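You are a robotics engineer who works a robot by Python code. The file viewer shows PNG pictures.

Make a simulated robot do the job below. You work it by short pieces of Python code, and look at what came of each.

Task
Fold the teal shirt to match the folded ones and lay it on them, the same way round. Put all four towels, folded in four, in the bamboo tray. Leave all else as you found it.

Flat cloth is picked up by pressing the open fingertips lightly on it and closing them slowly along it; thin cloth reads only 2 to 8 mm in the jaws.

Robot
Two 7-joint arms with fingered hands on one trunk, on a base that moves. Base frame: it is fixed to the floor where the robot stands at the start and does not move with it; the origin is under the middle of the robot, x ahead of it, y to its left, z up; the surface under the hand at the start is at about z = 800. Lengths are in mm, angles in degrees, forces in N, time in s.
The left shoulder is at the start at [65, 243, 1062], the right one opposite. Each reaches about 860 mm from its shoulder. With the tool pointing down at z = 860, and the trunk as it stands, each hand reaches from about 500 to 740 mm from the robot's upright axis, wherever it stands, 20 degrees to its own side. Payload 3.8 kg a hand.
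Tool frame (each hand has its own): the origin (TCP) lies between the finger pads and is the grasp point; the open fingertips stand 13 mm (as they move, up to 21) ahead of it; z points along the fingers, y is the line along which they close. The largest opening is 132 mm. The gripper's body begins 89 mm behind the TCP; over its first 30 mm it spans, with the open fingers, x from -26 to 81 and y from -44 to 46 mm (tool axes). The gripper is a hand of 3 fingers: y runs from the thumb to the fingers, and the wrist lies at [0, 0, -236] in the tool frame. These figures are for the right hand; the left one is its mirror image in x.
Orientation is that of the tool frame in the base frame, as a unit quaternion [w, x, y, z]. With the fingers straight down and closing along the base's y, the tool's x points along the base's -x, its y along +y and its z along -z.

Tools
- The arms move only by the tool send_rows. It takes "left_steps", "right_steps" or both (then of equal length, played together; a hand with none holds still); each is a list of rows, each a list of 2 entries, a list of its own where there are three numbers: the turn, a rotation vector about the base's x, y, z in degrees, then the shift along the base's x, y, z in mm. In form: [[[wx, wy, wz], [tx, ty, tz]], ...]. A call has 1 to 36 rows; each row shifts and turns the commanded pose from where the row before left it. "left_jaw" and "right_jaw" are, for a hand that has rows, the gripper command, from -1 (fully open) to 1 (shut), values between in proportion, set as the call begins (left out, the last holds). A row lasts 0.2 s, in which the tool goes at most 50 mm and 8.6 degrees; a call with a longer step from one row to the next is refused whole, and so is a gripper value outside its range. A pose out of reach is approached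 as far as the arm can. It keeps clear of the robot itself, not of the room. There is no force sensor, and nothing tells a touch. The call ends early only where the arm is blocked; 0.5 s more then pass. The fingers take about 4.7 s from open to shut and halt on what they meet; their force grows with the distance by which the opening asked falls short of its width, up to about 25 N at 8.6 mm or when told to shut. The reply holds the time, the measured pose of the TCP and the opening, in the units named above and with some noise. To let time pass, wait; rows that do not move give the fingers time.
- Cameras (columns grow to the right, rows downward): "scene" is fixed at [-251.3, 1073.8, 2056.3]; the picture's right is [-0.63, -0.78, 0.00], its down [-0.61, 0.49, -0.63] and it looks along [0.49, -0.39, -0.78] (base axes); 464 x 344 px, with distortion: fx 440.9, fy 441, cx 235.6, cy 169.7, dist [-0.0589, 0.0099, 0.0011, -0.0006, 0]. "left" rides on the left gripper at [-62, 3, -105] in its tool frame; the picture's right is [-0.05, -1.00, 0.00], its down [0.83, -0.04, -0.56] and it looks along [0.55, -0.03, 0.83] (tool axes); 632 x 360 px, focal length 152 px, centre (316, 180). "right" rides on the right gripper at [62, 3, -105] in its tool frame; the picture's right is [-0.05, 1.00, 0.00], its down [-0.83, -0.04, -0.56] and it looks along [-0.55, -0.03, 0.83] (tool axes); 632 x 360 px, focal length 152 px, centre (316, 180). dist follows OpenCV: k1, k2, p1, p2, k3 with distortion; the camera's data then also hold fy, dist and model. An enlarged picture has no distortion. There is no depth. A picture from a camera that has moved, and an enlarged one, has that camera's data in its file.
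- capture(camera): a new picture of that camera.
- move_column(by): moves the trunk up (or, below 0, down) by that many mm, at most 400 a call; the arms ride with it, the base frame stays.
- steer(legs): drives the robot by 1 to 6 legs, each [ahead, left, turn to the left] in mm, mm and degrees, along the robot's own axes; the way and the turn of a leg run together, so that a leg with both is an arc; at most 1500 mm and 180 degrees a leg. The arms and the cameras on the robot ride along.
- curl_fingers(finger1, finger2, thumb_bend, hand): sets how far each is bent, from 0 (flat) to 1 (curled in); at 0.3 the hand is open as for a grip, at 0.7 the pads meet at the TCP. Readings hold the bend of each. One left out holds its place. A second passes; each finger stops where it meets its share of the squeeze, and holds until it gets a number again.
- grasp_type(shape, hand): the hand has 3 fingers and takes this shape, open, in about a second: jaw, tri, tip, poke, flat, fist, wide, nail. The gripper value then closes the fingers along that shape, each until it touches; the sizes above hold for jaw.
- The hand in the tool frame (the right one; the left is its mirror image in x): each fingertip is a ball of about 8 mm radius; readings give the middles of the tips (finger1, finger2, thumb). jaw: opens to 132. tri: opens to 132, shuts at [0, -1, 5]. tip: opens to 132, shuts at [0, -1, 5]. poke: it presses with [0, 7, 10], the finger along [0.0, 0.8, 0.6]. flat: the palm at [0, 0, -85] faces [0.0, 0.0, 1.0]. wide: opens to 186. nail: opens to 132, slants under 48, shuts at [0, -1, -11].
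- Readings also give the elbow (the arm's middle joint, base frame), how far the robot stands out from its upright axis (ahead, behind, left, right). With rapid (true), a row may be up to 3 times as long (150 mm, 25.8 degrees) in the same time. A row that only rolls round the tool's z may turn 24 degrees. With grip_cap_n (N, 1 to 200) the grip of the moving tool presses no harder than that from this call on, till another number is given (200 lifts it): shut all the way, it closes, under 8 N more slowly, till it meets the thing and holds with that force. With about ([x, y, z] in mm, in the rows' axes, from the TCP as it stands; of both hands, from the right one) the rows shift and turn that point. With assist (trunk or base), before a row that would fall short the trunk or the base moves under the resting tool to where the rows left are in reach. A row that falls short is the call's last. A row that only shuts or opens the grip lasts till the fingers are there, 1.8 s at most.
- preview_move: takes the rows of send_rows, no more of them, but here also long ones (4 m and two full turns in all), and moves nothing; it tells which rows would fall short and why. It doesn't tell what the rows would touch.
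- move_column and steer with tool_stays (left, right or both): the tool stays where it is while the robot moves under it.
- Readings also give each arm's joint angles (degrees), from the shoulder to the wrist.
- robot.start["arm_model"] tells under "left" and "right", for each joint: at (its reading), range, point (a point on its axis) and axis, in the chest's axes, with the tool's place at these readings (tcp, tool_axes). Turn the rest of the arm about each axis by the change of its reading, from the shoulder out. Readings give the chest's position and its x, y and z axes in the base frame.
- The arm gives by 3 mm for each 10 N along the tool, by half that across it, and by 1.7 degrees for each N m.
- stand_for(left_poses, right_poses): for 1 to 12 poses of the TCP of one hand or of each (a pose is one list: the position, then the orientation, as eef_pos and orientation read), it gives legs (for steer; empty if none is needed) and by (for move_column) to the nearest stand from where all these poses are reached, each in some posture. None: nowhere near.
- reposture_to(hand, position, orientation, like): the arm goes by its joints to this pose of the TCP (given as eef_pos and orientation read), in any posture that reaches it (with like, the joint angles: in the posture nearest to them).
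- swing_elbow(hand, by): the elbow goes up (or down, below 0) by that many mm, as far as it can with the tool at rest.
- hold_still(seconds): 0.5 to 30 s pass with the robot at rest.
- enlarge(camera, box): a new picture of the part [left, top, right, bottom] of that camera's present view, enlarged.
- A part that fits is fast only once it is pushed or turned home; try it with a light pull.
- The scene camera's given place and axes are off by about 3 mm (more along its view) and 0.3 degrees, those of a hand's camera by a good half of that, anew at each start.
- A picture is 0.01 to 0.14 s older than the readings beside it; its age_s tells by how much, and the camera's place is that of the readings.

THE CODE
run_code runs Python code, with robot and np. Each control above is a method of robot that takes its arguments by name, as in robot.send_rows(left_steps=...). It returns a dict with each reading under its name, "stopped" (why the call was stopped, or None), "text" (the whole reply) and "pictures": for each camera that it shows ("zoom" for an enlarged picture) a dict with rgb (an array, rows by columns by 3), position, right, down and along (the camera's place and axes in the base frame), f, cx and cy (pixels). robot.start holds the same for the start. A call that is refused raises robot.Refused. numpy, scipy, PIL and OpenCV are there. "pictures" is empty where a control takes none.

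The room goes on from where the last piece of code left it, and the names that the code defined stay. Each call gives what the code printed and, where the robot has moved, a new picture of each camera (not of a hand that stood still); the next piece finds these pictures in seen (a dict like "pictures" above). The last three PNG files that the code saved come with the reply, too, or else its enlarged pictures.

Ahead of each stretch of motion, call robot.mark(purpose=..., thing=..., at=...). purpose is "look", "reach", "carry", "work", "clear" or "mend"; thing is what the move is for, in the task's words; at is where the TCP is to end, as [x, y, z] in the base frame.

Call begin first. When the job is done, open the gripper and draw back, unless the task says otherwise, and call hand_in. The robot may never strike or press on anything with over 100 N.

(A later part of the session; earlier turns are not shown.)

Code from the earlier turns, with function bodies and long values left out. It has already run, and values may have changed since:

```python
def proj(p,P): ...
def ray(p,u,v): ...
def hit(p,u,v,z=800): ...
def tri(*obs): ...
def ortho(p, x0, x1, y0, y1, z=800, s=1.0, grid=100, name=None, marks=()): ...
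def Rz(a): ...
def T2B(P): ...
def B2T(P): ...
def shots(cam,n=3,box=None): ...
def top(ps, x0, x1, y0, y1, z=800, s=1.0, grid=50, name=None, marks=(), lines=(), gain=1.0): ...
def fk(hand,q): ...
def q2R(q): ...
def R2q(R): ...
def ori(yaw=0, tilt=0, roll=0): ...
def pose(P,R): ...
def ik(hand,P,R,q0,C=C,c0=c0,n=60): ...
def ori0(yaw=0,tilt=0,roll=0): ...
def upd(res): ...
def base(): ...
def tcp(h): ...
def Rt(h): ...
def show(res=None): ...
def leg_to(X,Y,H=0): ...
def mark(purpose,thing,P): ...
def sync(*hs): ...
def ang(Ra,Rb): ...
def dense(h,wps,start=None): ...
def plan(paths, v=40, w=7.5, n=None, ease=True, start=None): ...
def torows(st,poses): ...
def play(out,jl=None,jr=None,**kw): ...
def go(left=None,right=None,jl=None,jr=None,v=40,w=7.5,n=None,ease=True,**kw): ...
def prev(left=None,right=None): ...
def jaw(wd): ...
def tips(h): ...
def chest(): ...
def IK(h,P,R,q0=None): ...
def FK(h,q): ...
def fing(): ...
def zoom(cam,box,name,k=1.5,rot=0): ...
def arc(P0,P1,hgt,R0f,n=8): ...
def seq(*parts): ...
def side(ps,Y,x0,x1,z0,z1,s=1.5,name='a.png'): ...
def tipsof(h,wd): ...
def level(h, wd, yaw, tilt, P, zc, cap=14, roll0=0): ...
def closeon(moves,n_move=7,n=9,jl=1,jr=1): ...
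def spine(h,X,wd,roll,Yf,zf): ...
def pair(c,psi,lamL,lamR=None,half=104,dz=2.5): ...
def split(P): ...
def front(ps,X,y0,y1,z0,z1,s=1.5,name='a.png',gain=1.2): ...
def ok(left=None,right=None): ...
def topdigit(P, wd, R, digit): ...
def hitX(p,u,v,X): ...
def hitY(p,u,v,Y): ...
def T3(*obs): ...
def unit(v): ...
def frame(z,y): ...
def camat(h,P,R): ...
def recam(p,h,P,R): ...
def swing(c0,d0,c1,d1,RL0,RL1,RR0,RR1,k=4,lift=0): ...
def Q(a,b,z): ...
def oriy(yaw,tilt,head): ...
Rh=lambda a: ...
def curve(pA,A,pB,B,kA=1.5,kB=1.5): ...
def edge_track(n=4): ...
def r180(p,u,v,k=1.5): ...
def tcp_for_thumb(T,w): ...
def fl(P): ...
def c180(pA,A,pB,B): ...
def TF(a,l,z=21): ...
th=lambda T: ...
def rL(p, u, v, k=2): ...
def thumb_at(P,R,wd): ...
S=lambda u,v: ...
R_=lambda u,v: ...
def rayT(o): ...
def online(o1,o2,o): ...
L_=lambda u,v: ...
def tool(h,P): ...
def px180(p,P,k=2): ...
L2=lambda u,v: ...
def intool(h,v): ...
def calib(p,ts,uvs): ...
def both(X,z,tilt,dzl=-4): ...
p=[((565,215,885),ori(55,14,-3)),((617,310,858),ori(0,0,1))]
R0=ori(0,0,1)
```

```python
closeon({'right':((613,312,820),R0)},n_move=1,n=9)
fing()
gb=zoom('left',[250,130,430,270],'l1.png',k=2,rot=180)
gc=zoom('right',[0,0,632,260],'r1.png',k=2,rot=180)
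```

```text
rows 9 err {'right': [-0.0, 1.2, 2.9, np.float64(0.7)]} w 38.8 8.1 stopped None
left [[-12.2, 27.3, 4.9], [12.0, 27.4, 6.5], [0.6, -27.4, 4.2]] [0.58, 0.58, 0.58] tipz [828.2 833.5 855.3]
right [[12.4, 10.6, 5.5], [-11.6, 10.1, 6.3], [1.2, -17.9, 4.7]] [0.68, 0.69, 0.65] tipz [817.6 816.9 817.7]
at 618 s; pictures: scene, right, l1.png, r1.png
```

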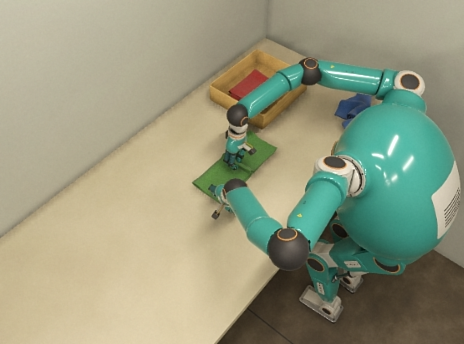

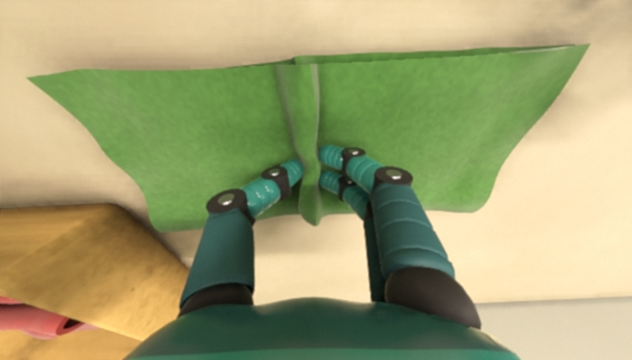

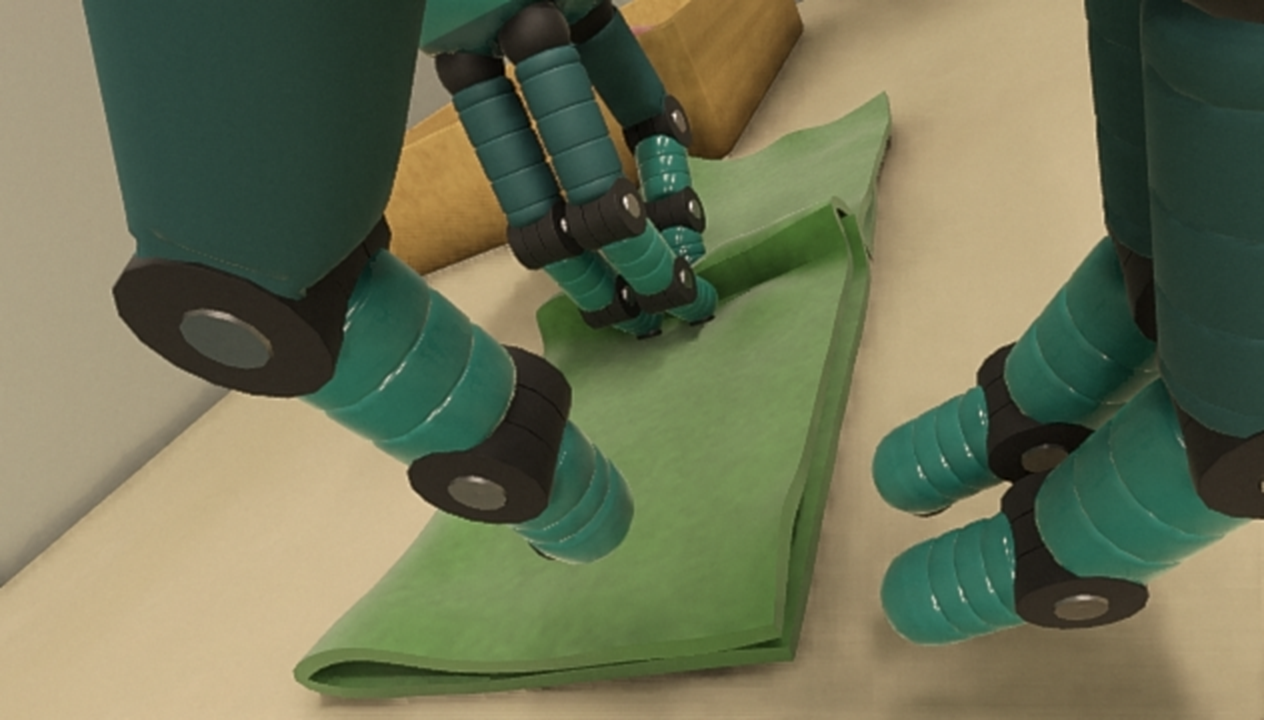

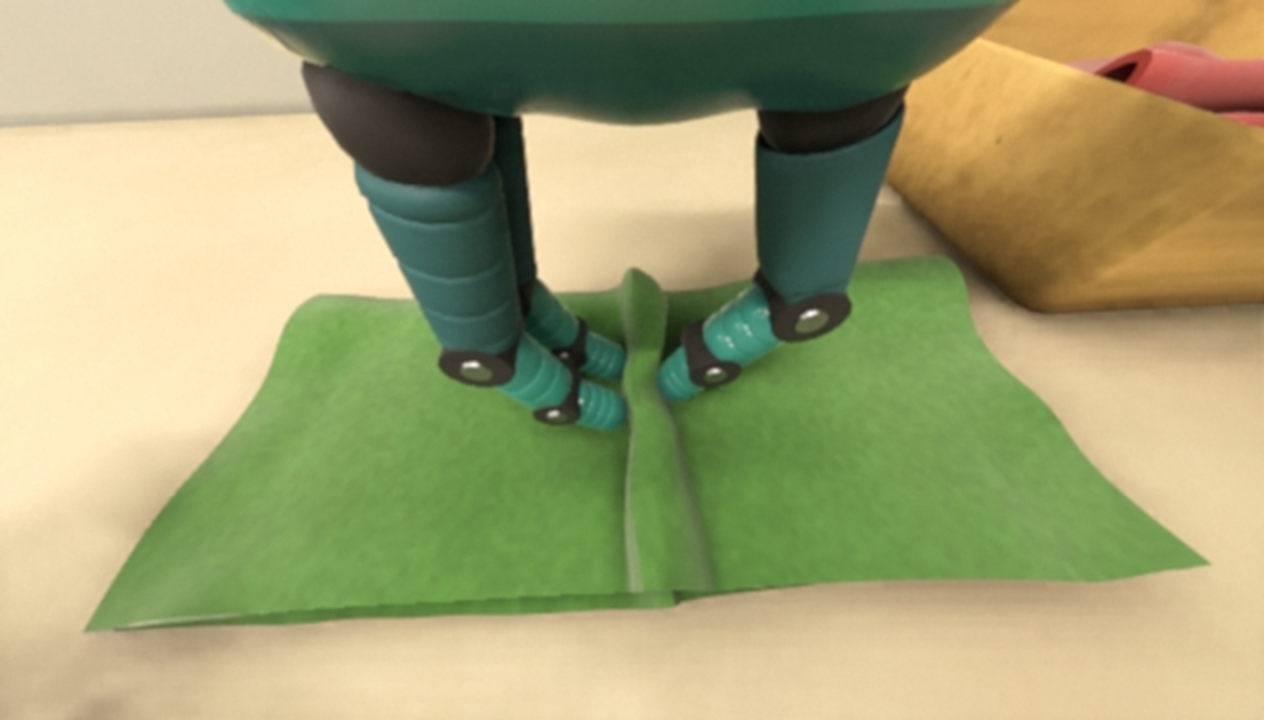

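```python
mark('work','green towel',(630,290,1010))
go(right=[((613,312,835),R0),((614,310,900),R0)],v=16)
fing()
gb=zoom('left',[250,130,430,270],'l1.png',k=2,rot=180)
gc=zoom('right',[66,0,566,260],'r1.png',k=2,rot=180)
```

```text
rows 8 err {'right': [0.2, -0.7, -0.1, np.float64(0.4)]} w 38.8 7.1 stopped None
left [[-12.2, 27.3, 4.9], [12.0, 27.4, 6.5], [0.6, -27.4, 4.2]] [0.58, 0.58, 0.58] tipz [828.2 833.5 855.3]
right [[11.6, 7.7, 3.4], [-11.1, 5.0, 3.6], [-0.3, -14.5, 3.2]] [0.71, 0.71, 0.66] tipz [896.7 896.4 896.4]
at 620 s; pictures: scene, right, l1.png, r1.png
```

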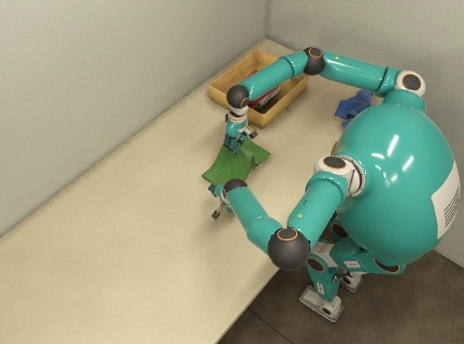

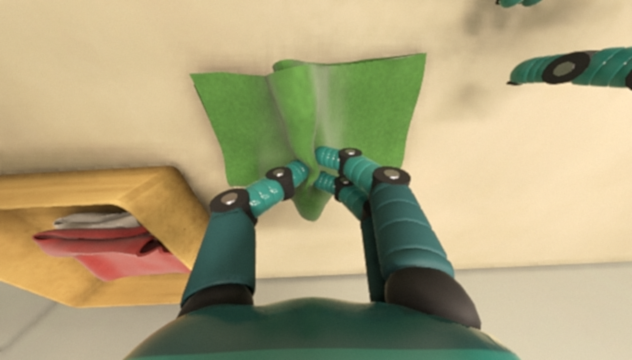

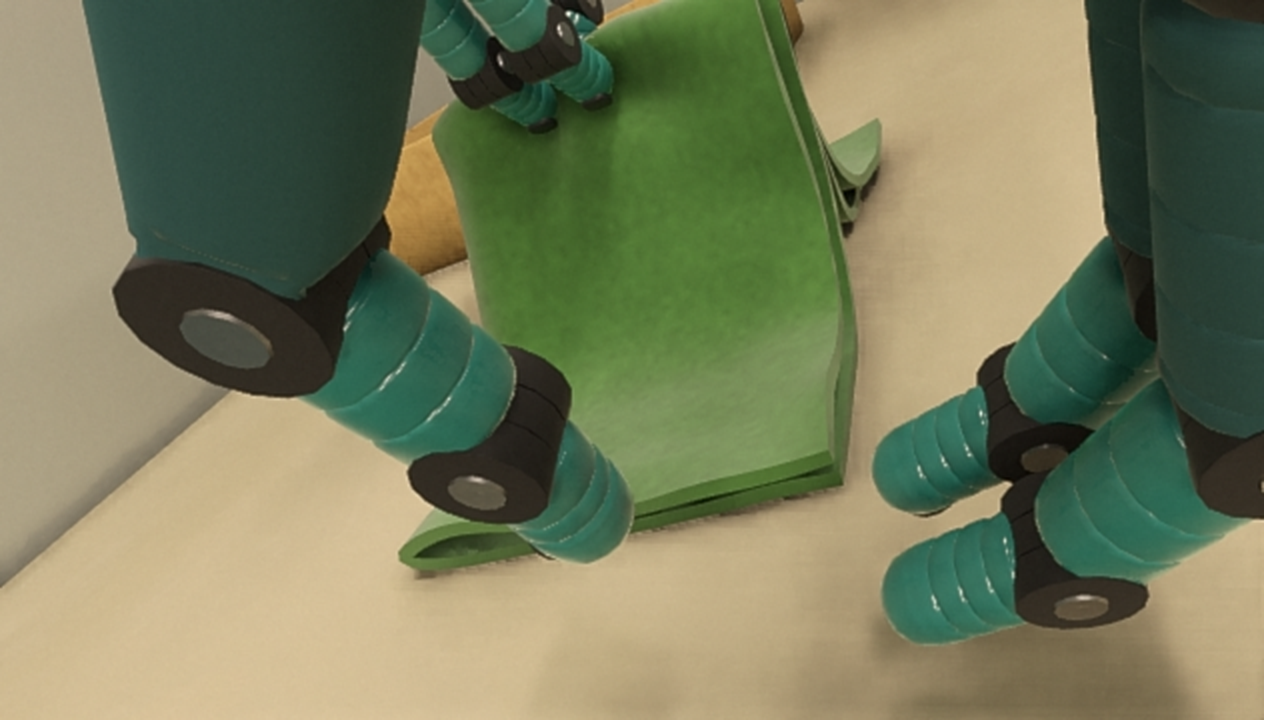

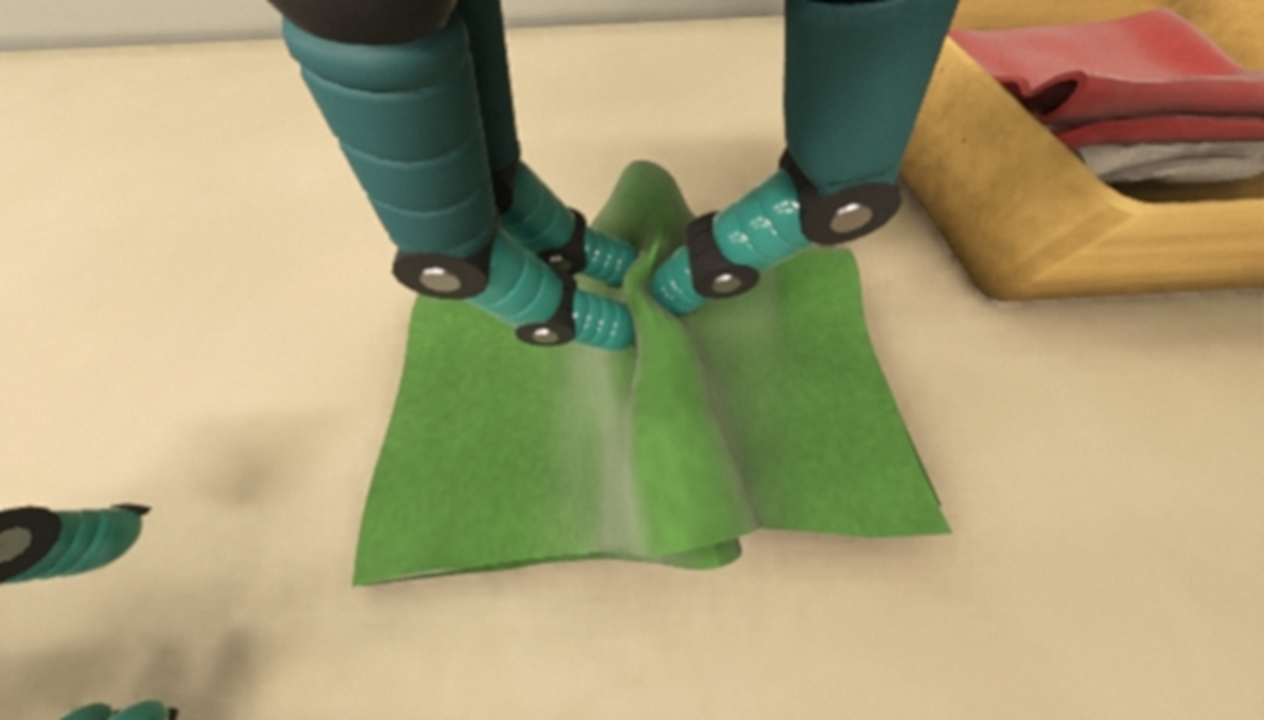

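```python
p=[((618,305,985),R0),((700,190,1075),ori(0,5,0))]
mark('carry','green towel',(797,-140,1030))
if ok(right=p): go(right=p,v=24)
show()
gb=zoom('left',[230,170,430,310],'l1.png',k=2,rot=180)
gc=zoom('right',[186,30,446,230],'r1.png',k=2,rot=180)
ga=zoom('scene',[170,30,310,150],'s1.png',k=2)
```

```text
rows 13 err {'right': [-0.4, -1.2, -0.2, np.float64(0.3)]} w 38.8 6.8 stopped None
t 622.8 base [153.2 117.8   0. ] stopped None chest [ 194.  116. 1075.] pitch 26.7
left [534.9 480.1 847.3] z [ 0.44 -0.25 -0.86] y [-0.9  -0.12 -0.42] w 38.8 q [108.9, 130.0, -103.6, 140.0, 88.0, -36.5, -143.3] elb [ 183.  657. 1170.]
right [ 699.6  188.8 1074.8] z [ 0.08  0.   -1.  ] y [0. 1. 0.] w 6.8 q [141.3, 25.2, -76.1, 54.6, 106.0, -102.2, -27.4] elb [ 528.  -55. 1226.]
at 624 s; pictures: scene, right, l1.png, r1.png, s1.png
```

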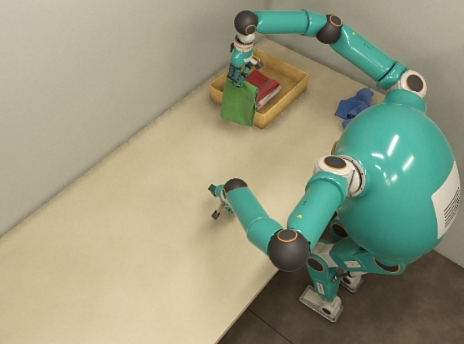

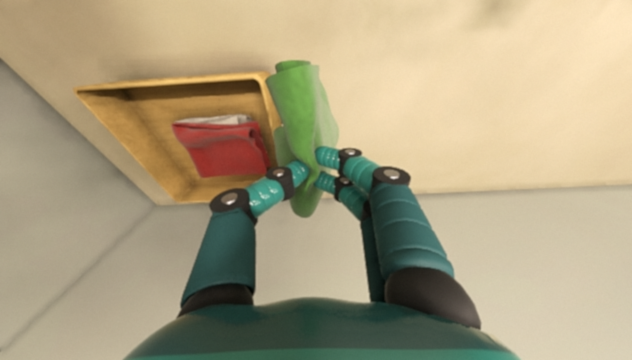

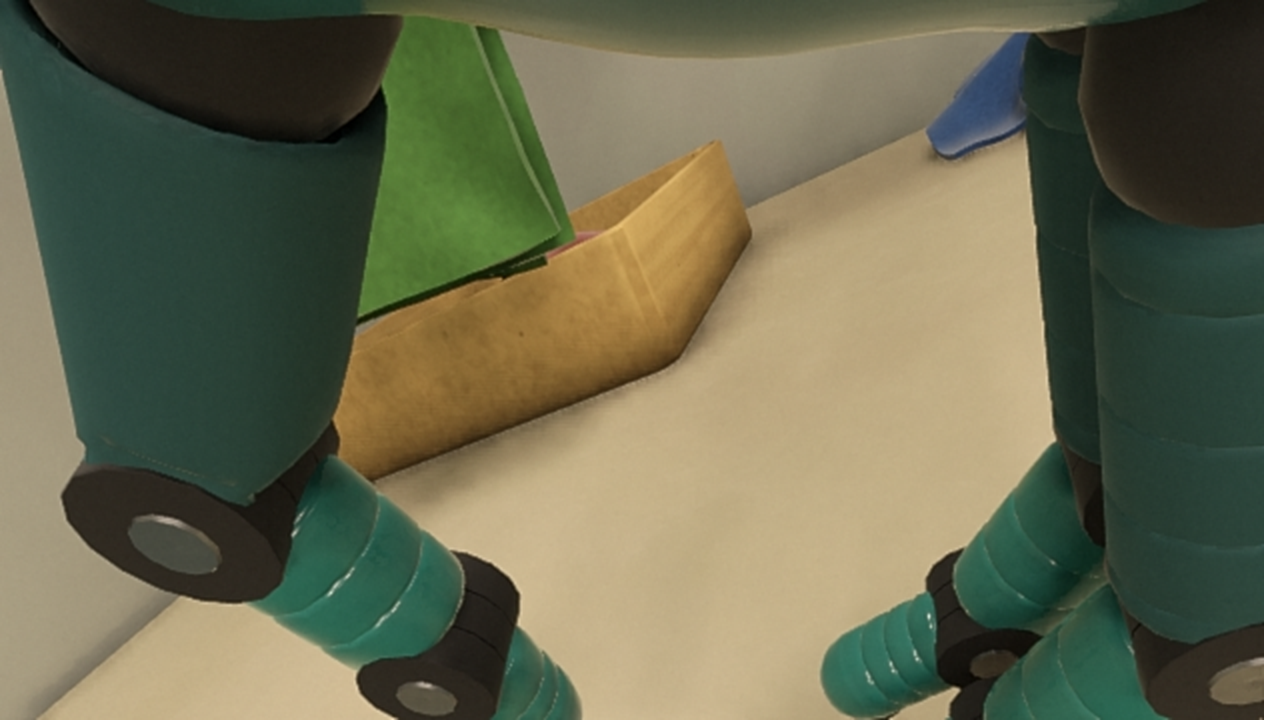

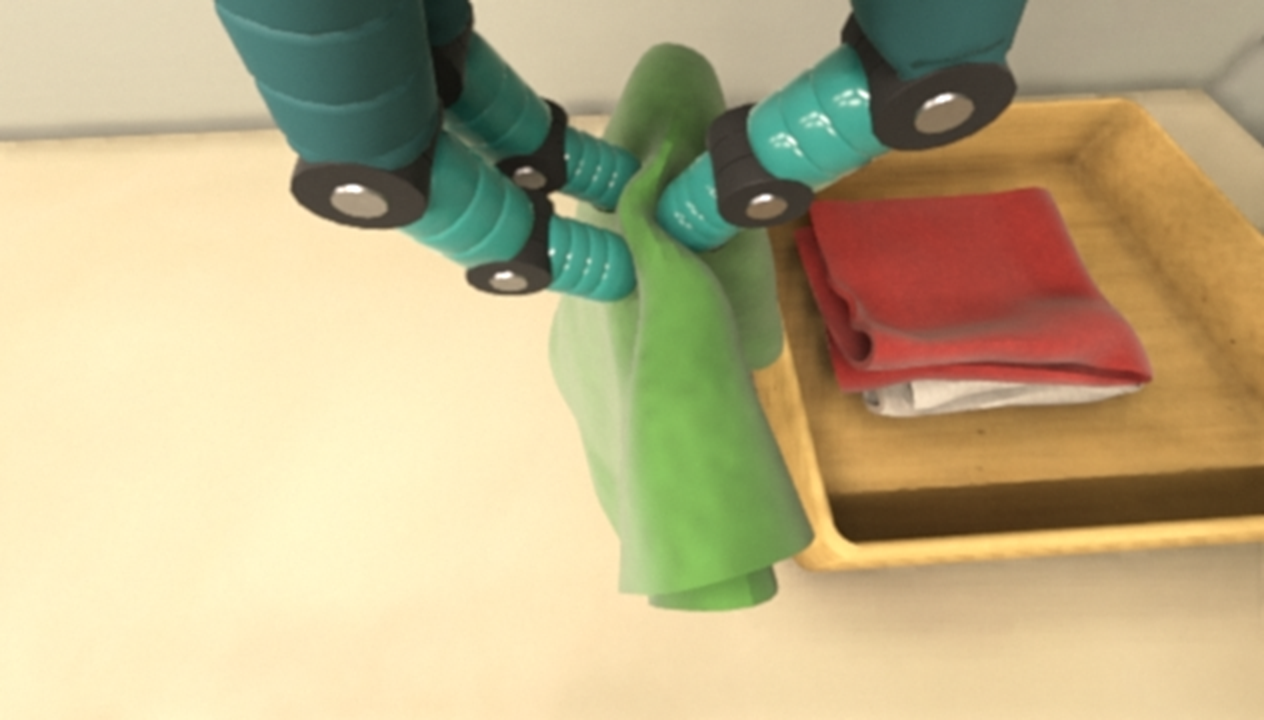

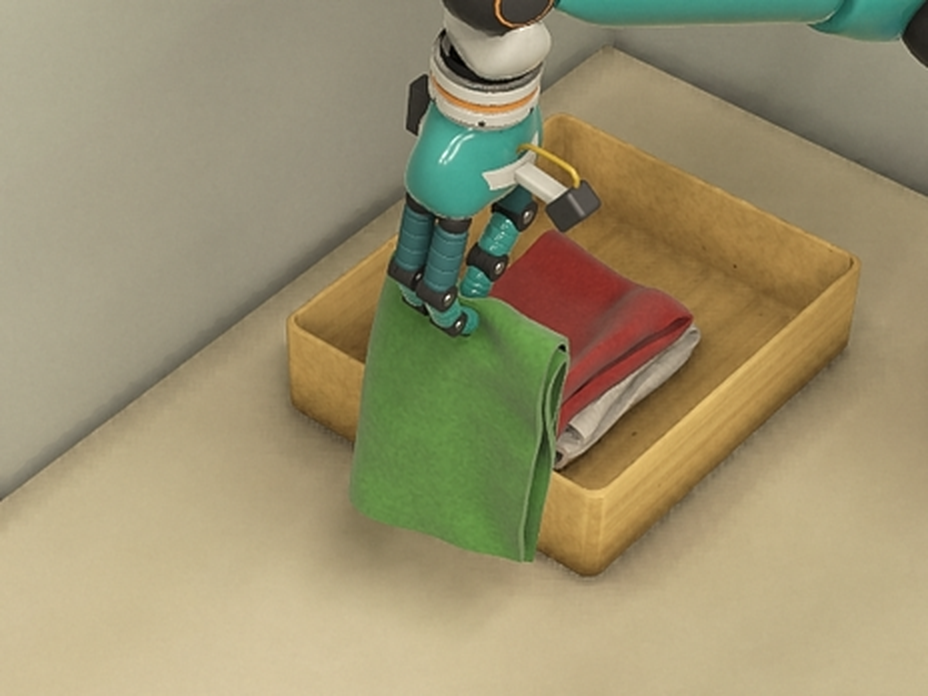

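```python
print('near corner L half',T3(S(532,560),L_(575,238)))
print('far bottom L half',T3(S(352,500),R_(550,345)))
for uv in [(550,345),(782,350),(765,366)]: print(uv,[B2T(hit(*R_(*uv),z)).round(0).tolist() for z in (905,920)])
print('spine near',T3(S(563,348),R_(715,580)))
print('red',[B2T(hit(*R_(*uv),z)).round(0).tolist() for uv,z in [((1045,190),853),((1150,378),853),((812,203),850),((870,365),865),((1090,300),865)]])
```

```text
near corner L half (array([645.9, 177. , 887.9]), array([5.3, 5.3]))
far bottom L half (array([744.8, 231.4, 916.4]), array([10.7, 10.7]))
(550, 345) [[738.0, 230.0, 905.0], [732.0, 227.0, 920.0]]
(782, 350) [[729.0, 113.0, 905.0], [723.0, 118.0, 920.0]]
(765, 366) [[722.0, 123.0, 905.0], [716.0, 127.0, 920.0]]
spine near (array([ 632.5,  180.6, 1077.6]), array([0.6, 0.6]))
red [[856.0, -120.0, 853.0], [720.0, -108.0, 853.0], [857.0, 51.0, 850.0], [733.0, 54.0, 865.0], [764.0, -91.0, 865.0]]
at 624 s; pictures: none, as the robot has not moved
```

```python
p=[((770,60,1085),ori(0,5,-4)),((787,-160,1075),ori(0,5,-18)),((787,-168,1035),ori(0,5,-20))]
print(ok(right=p+[((787,-160,1012),ori(0,5,-20)),((790,-50,1010),ori(0,5,-30)),((795,28,902),ori(0,6,-38))]))
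go(right=p,v=30)
show()
gc=zoom('right',[146,30,466,260],'r1.png',k=2,rot=180)
ga=zoom('scene',[205,20,325,125],'s1.png',k=2)
gb=zoom('left',[290,220,410,310],'l1.png',k=1.4,rot=180)
```

```text
True
rows 16 err {'right': [-0.7, -0.8, -0.3, np.float64(0.7)]} w 38.8 6.8 stopped None
t 627.9 base [153.2 117.8   0. ] stopped None chest [ 194.  116. 1076.] pitch 26.6
left [534.9 480.  847.4] z [ 0.44 -0.25 -0.86] y [-0.9  -0.12 -0.42] w 38.8 q [108.9, 129.9, -103.7, 139.9, 87.8, -36.4, -143.2] elb [ 184.  657. 1170.]
right [ 786.3 -168.8 1034.7] z [ 0.09 -0.33 -0.94] y [ 0.    0.94 -0.33] w 6.8 q [132.1, 58.4, -87.2, 66.5, 89.8, -105.3, -57.6] elb [ 515. -246. 1203.]
at 629 s; pictures: scene, right, r1.png, s1.png, l1.png
```

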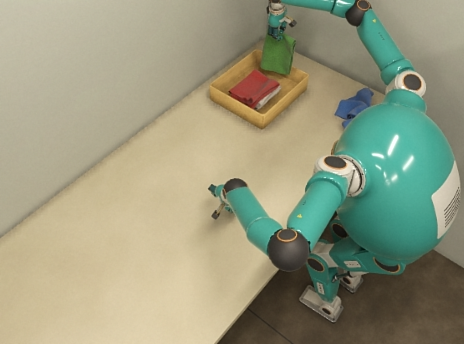

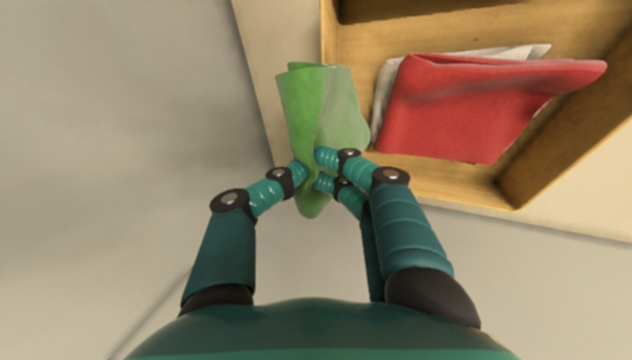

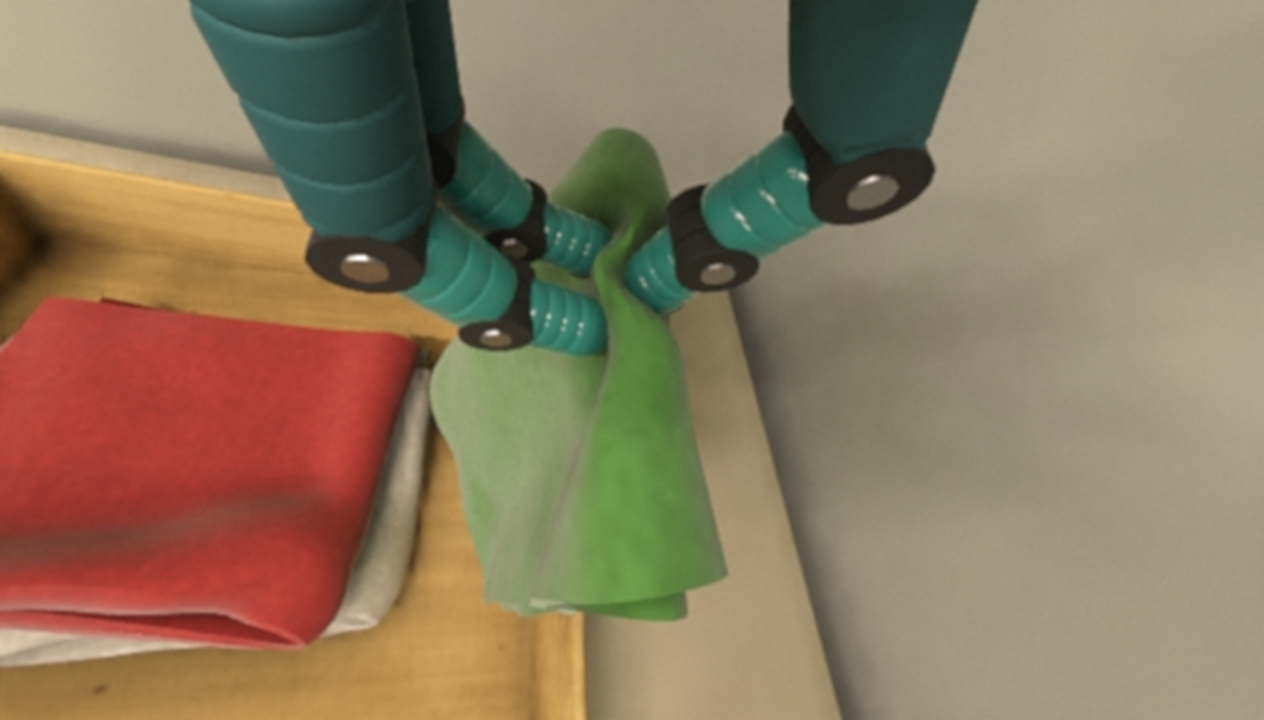

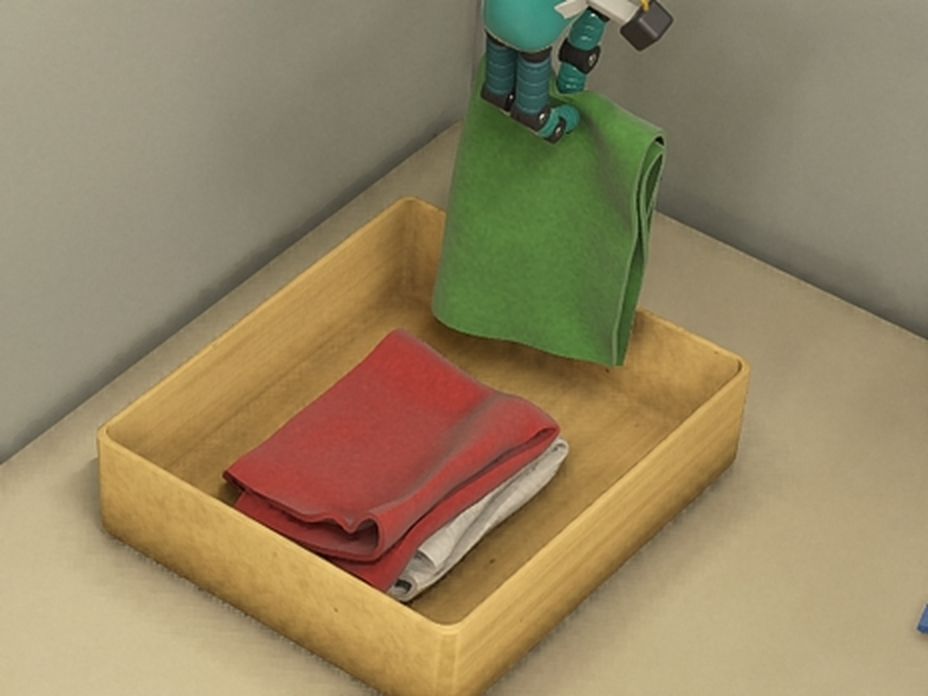

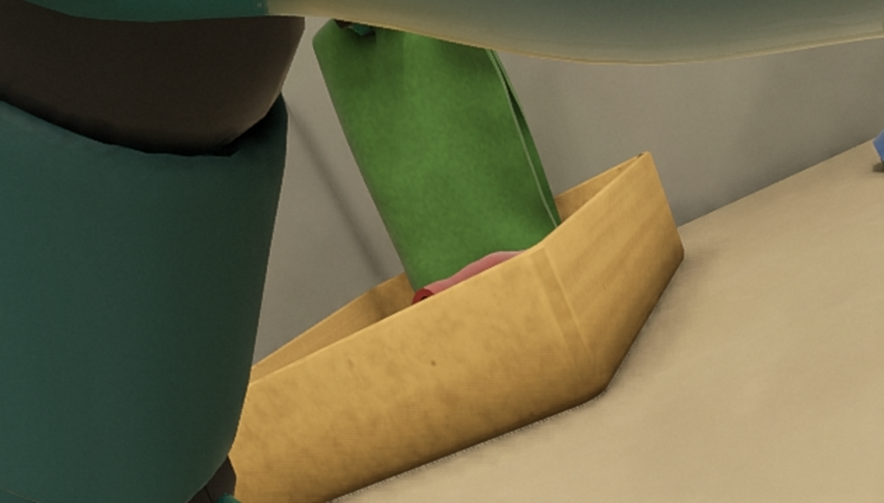

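```python
print('far',T3(S(436,315),R_(432,388)))
print('near',T3(S(622,365),R_(580,612)),T3(S(622,365),R_(525,615)),T3(S(614,364),R_(488,600)))
print('red spine',T3(S(400,330),R_(415,340)),T3(S(558,428),R_(305,642)))
```

```text
far (array([ 830. , -130.7,  877.5]), array([11.7, 11.7]))
near (array([ 733.8, -212.7,  844.4]), array([13.1, 13.1])) (array([ 727.5, -187. ,  861.9]), array([5.2, 5.2])) (array([ 729.4, -171.3,  871.3]), array([0.7, 0.7]))
red spine (array([ 857.3, -119.2,  862.3]), array([5.2, 5.2])) (array([ 721.1, -102.7,  867.5]), array([2.9, 2.9]))
at 629 s; pictures: none, as the robot has not moved
```

```python
p=[((788,-164,1010),ori(0,5,-20)),((790,-120,1006),ori(0,5,-24)),((792,-70,1002),ori(0,5,-30))]
mark('carry','green towel',(795,28,902))
go(right=p,v=16)
gc=zoom('right',[146,30,466,260],'r1.png',k=2,rot=180)
ga=zoom('scene',[205,30,315,125],'s1.png',k=2)
```

```text
rows 10 err {'right': [-0.3, -0.5, 0.2, np.float64(0.5)]} w 38.8 6.5 stopped None
at 632 s; pictures: scene, right, r1.png, s1.png
```

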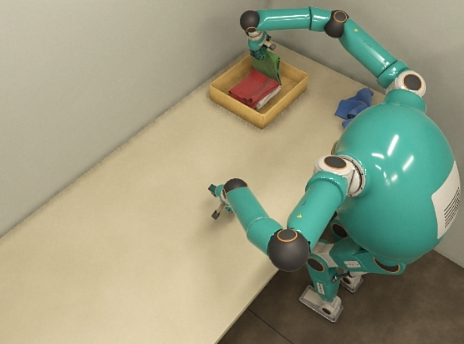

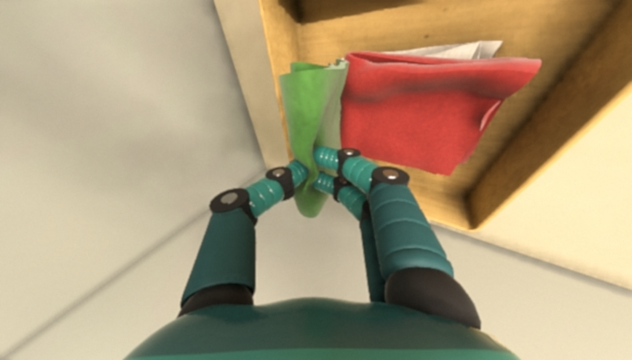

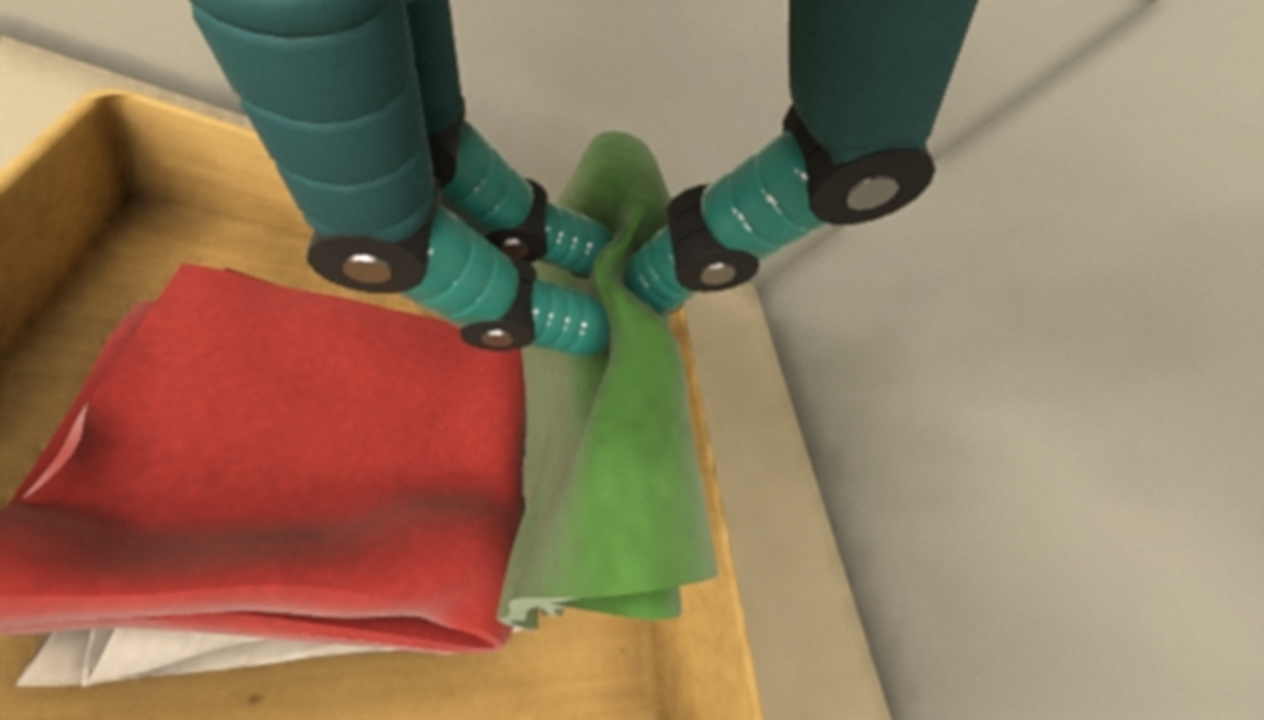

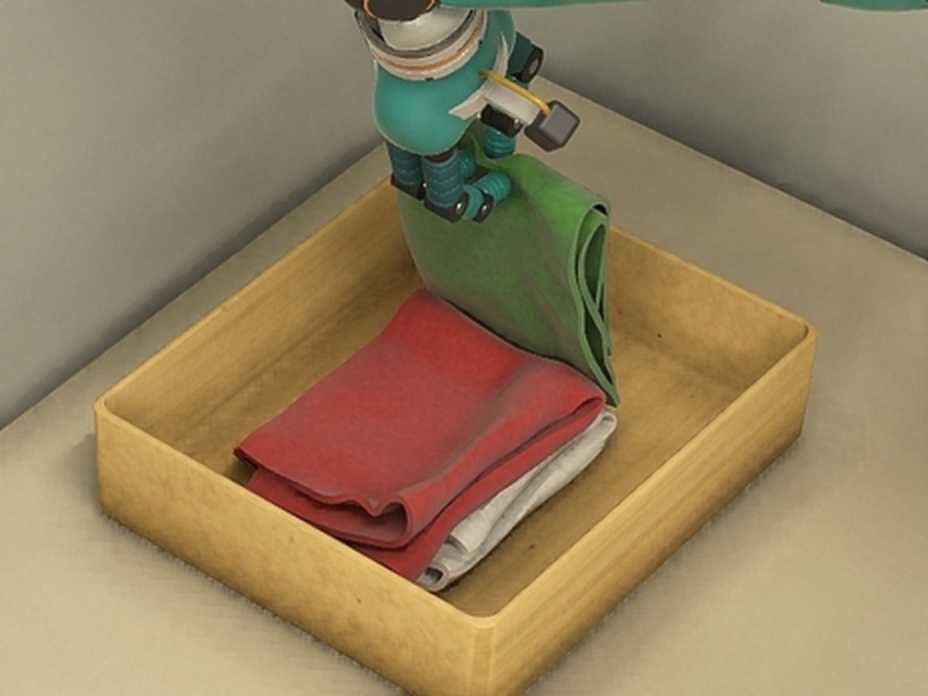

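```python
p=[((793,-22,988),ori(0,5,-34)),((794,12,950),ori(0,6,-40))]
if ok(right=p+[((795,34,908),ori(0,6,-42))]): go(right=p,v=16)
gc=zoom('right',[146,30,466,260],'r1.png',k=2,rot=180)
ga=zoom('scene',[205,30,315,125],'s1.png',k=2)
gb=zoom('left',[290,220,410,310],'l1.png',k=1.4,rot=180)
```

```text
rows 9 err {'right': [-0.3, -0.9, -0.3, np.float64(0.5)]} w 38.8 6.5 stopped None
at 635 s; pictures: scene, right, r1.png, s1.png, l1.png
```

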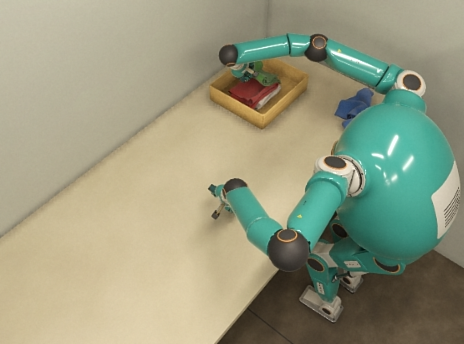

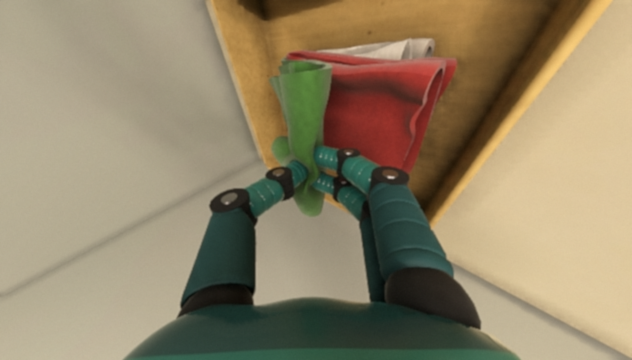

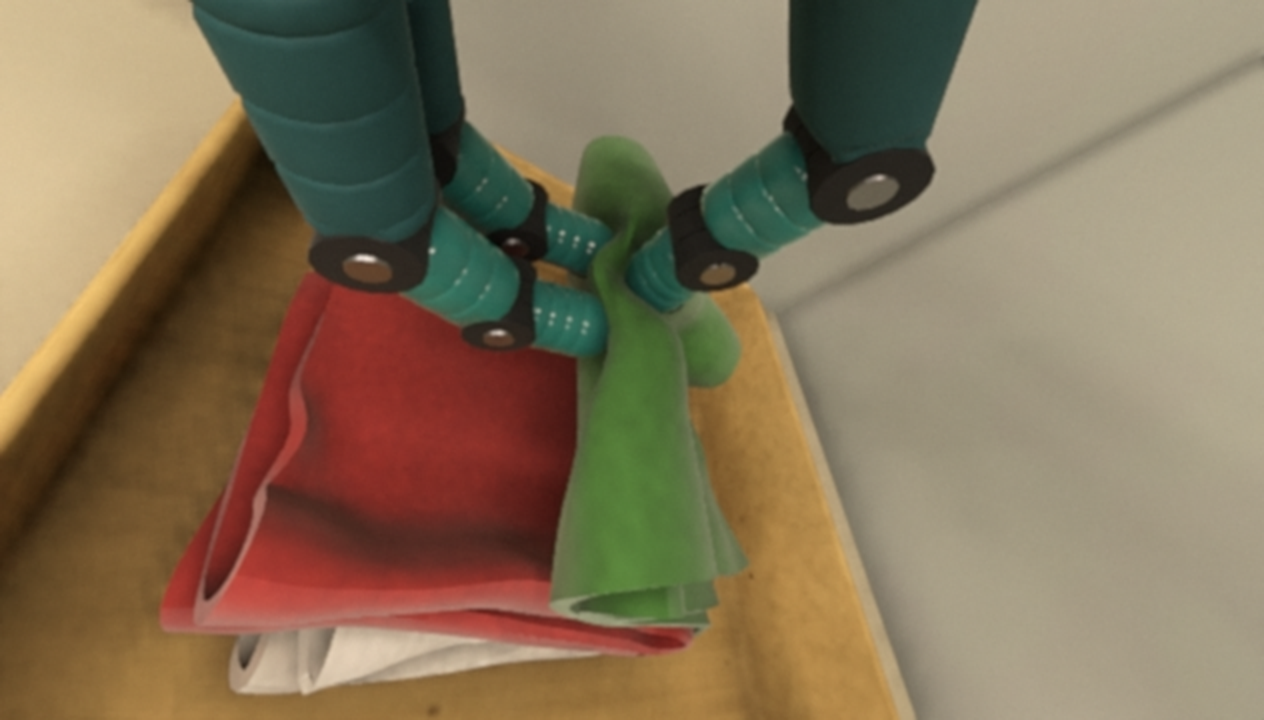

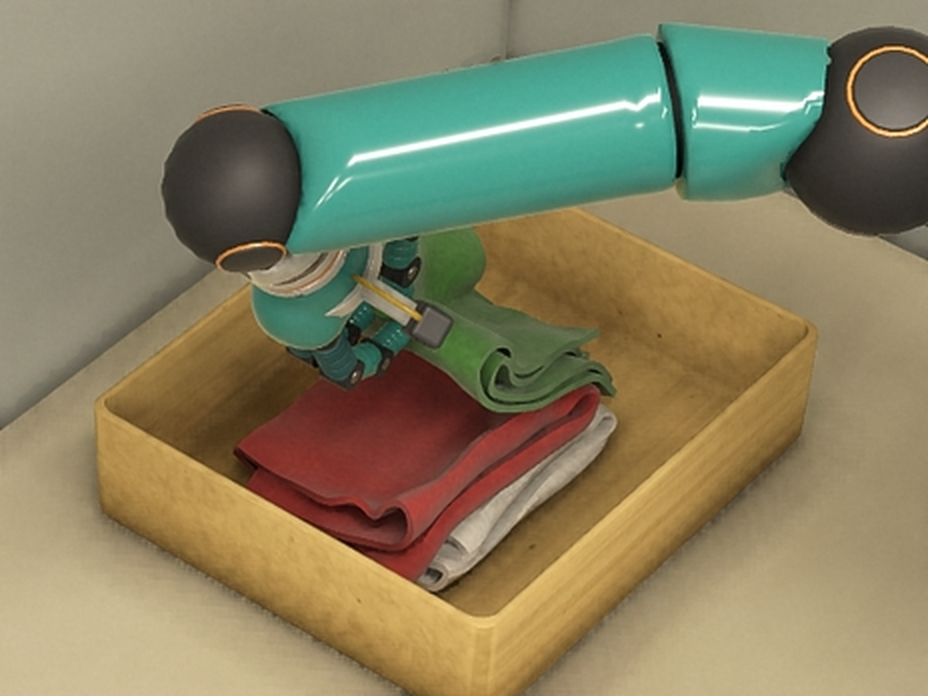

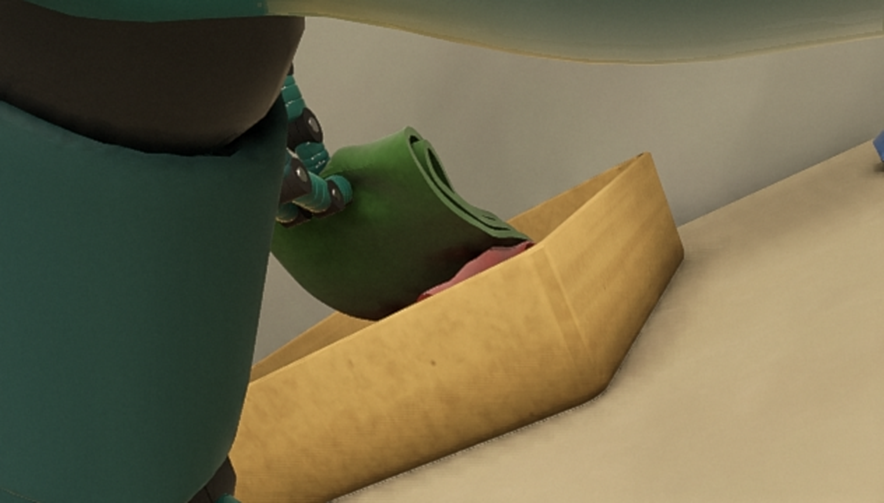

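```python
go(right=[((795,33,908),ori(0,6,-42))],v=14)
gc=zoom('right',[146,30,466,260],'r1.png',k=2,rot=180)
ga=zoom('scene',[205,30,315,125],'s1.png',k=2)
```

```text
rows 6 err {'right': [-0.5, -0.6, -0.5, np.float64(0.7)]} w 38.8 6.5 stopped None
at 636 s; pictures: scene, right, r1.png, s1.png
```

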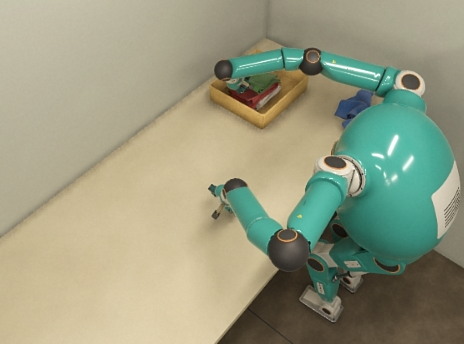

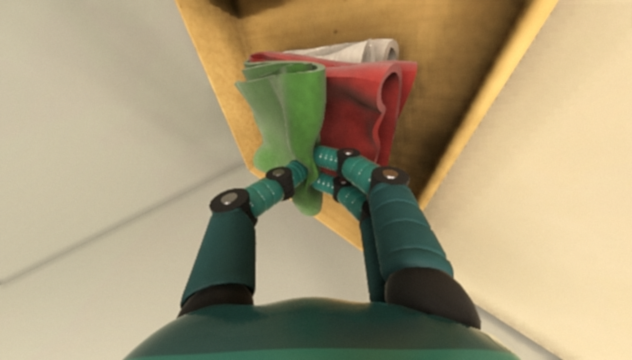

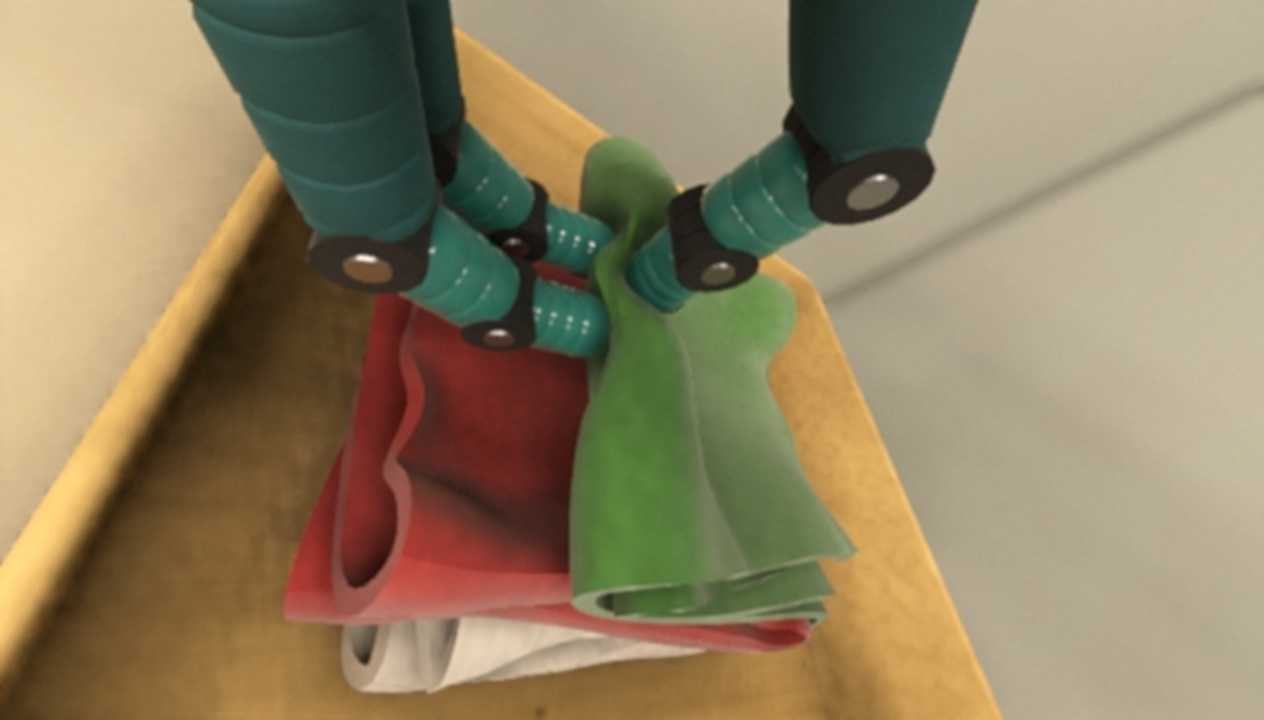

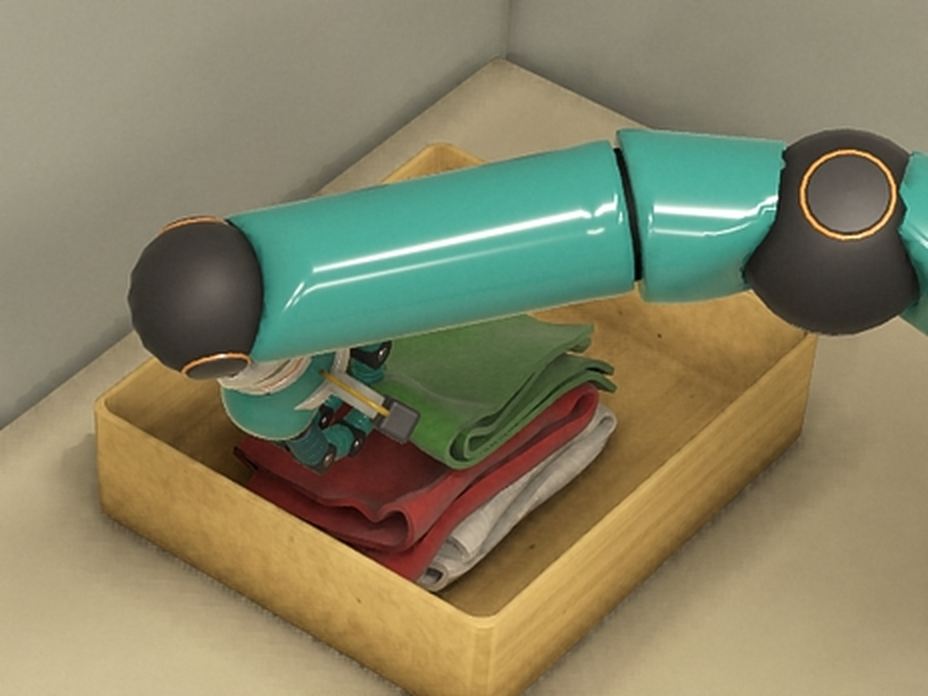

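```python
p=[((795,42,916),ori(0,6,-34)),((795,62,926),ori(0,6,-26))]
p2=[((785,80,960),ori(0,8,-14)),((735,50,1010),ori(0,10,0))]
mark('clear','green towel',p2[-1][0])
if ok(right=p+p2):
    play(seq(({'right':p},dict(n=7)),({'right':p2},dict(v=30))),jr=jaw(36))
gc=zoom('right',[176,50,396,220],'r1.png',k=2,rot=180)
ga=zoom('scene',[215,50,300,120],'s1.png',k=2)
gb=zoom('left',[290,220,410,310],'l1.png',k=1.4,rot=180)
```

```text
rows 14 err {'right': [-0.8, -0.4, -0.4, np.float64(0.4)]} w 38.8 37.8 stopped None
at 640 s; pictures: scene, right, r1.png, s1.png, l1.png
```

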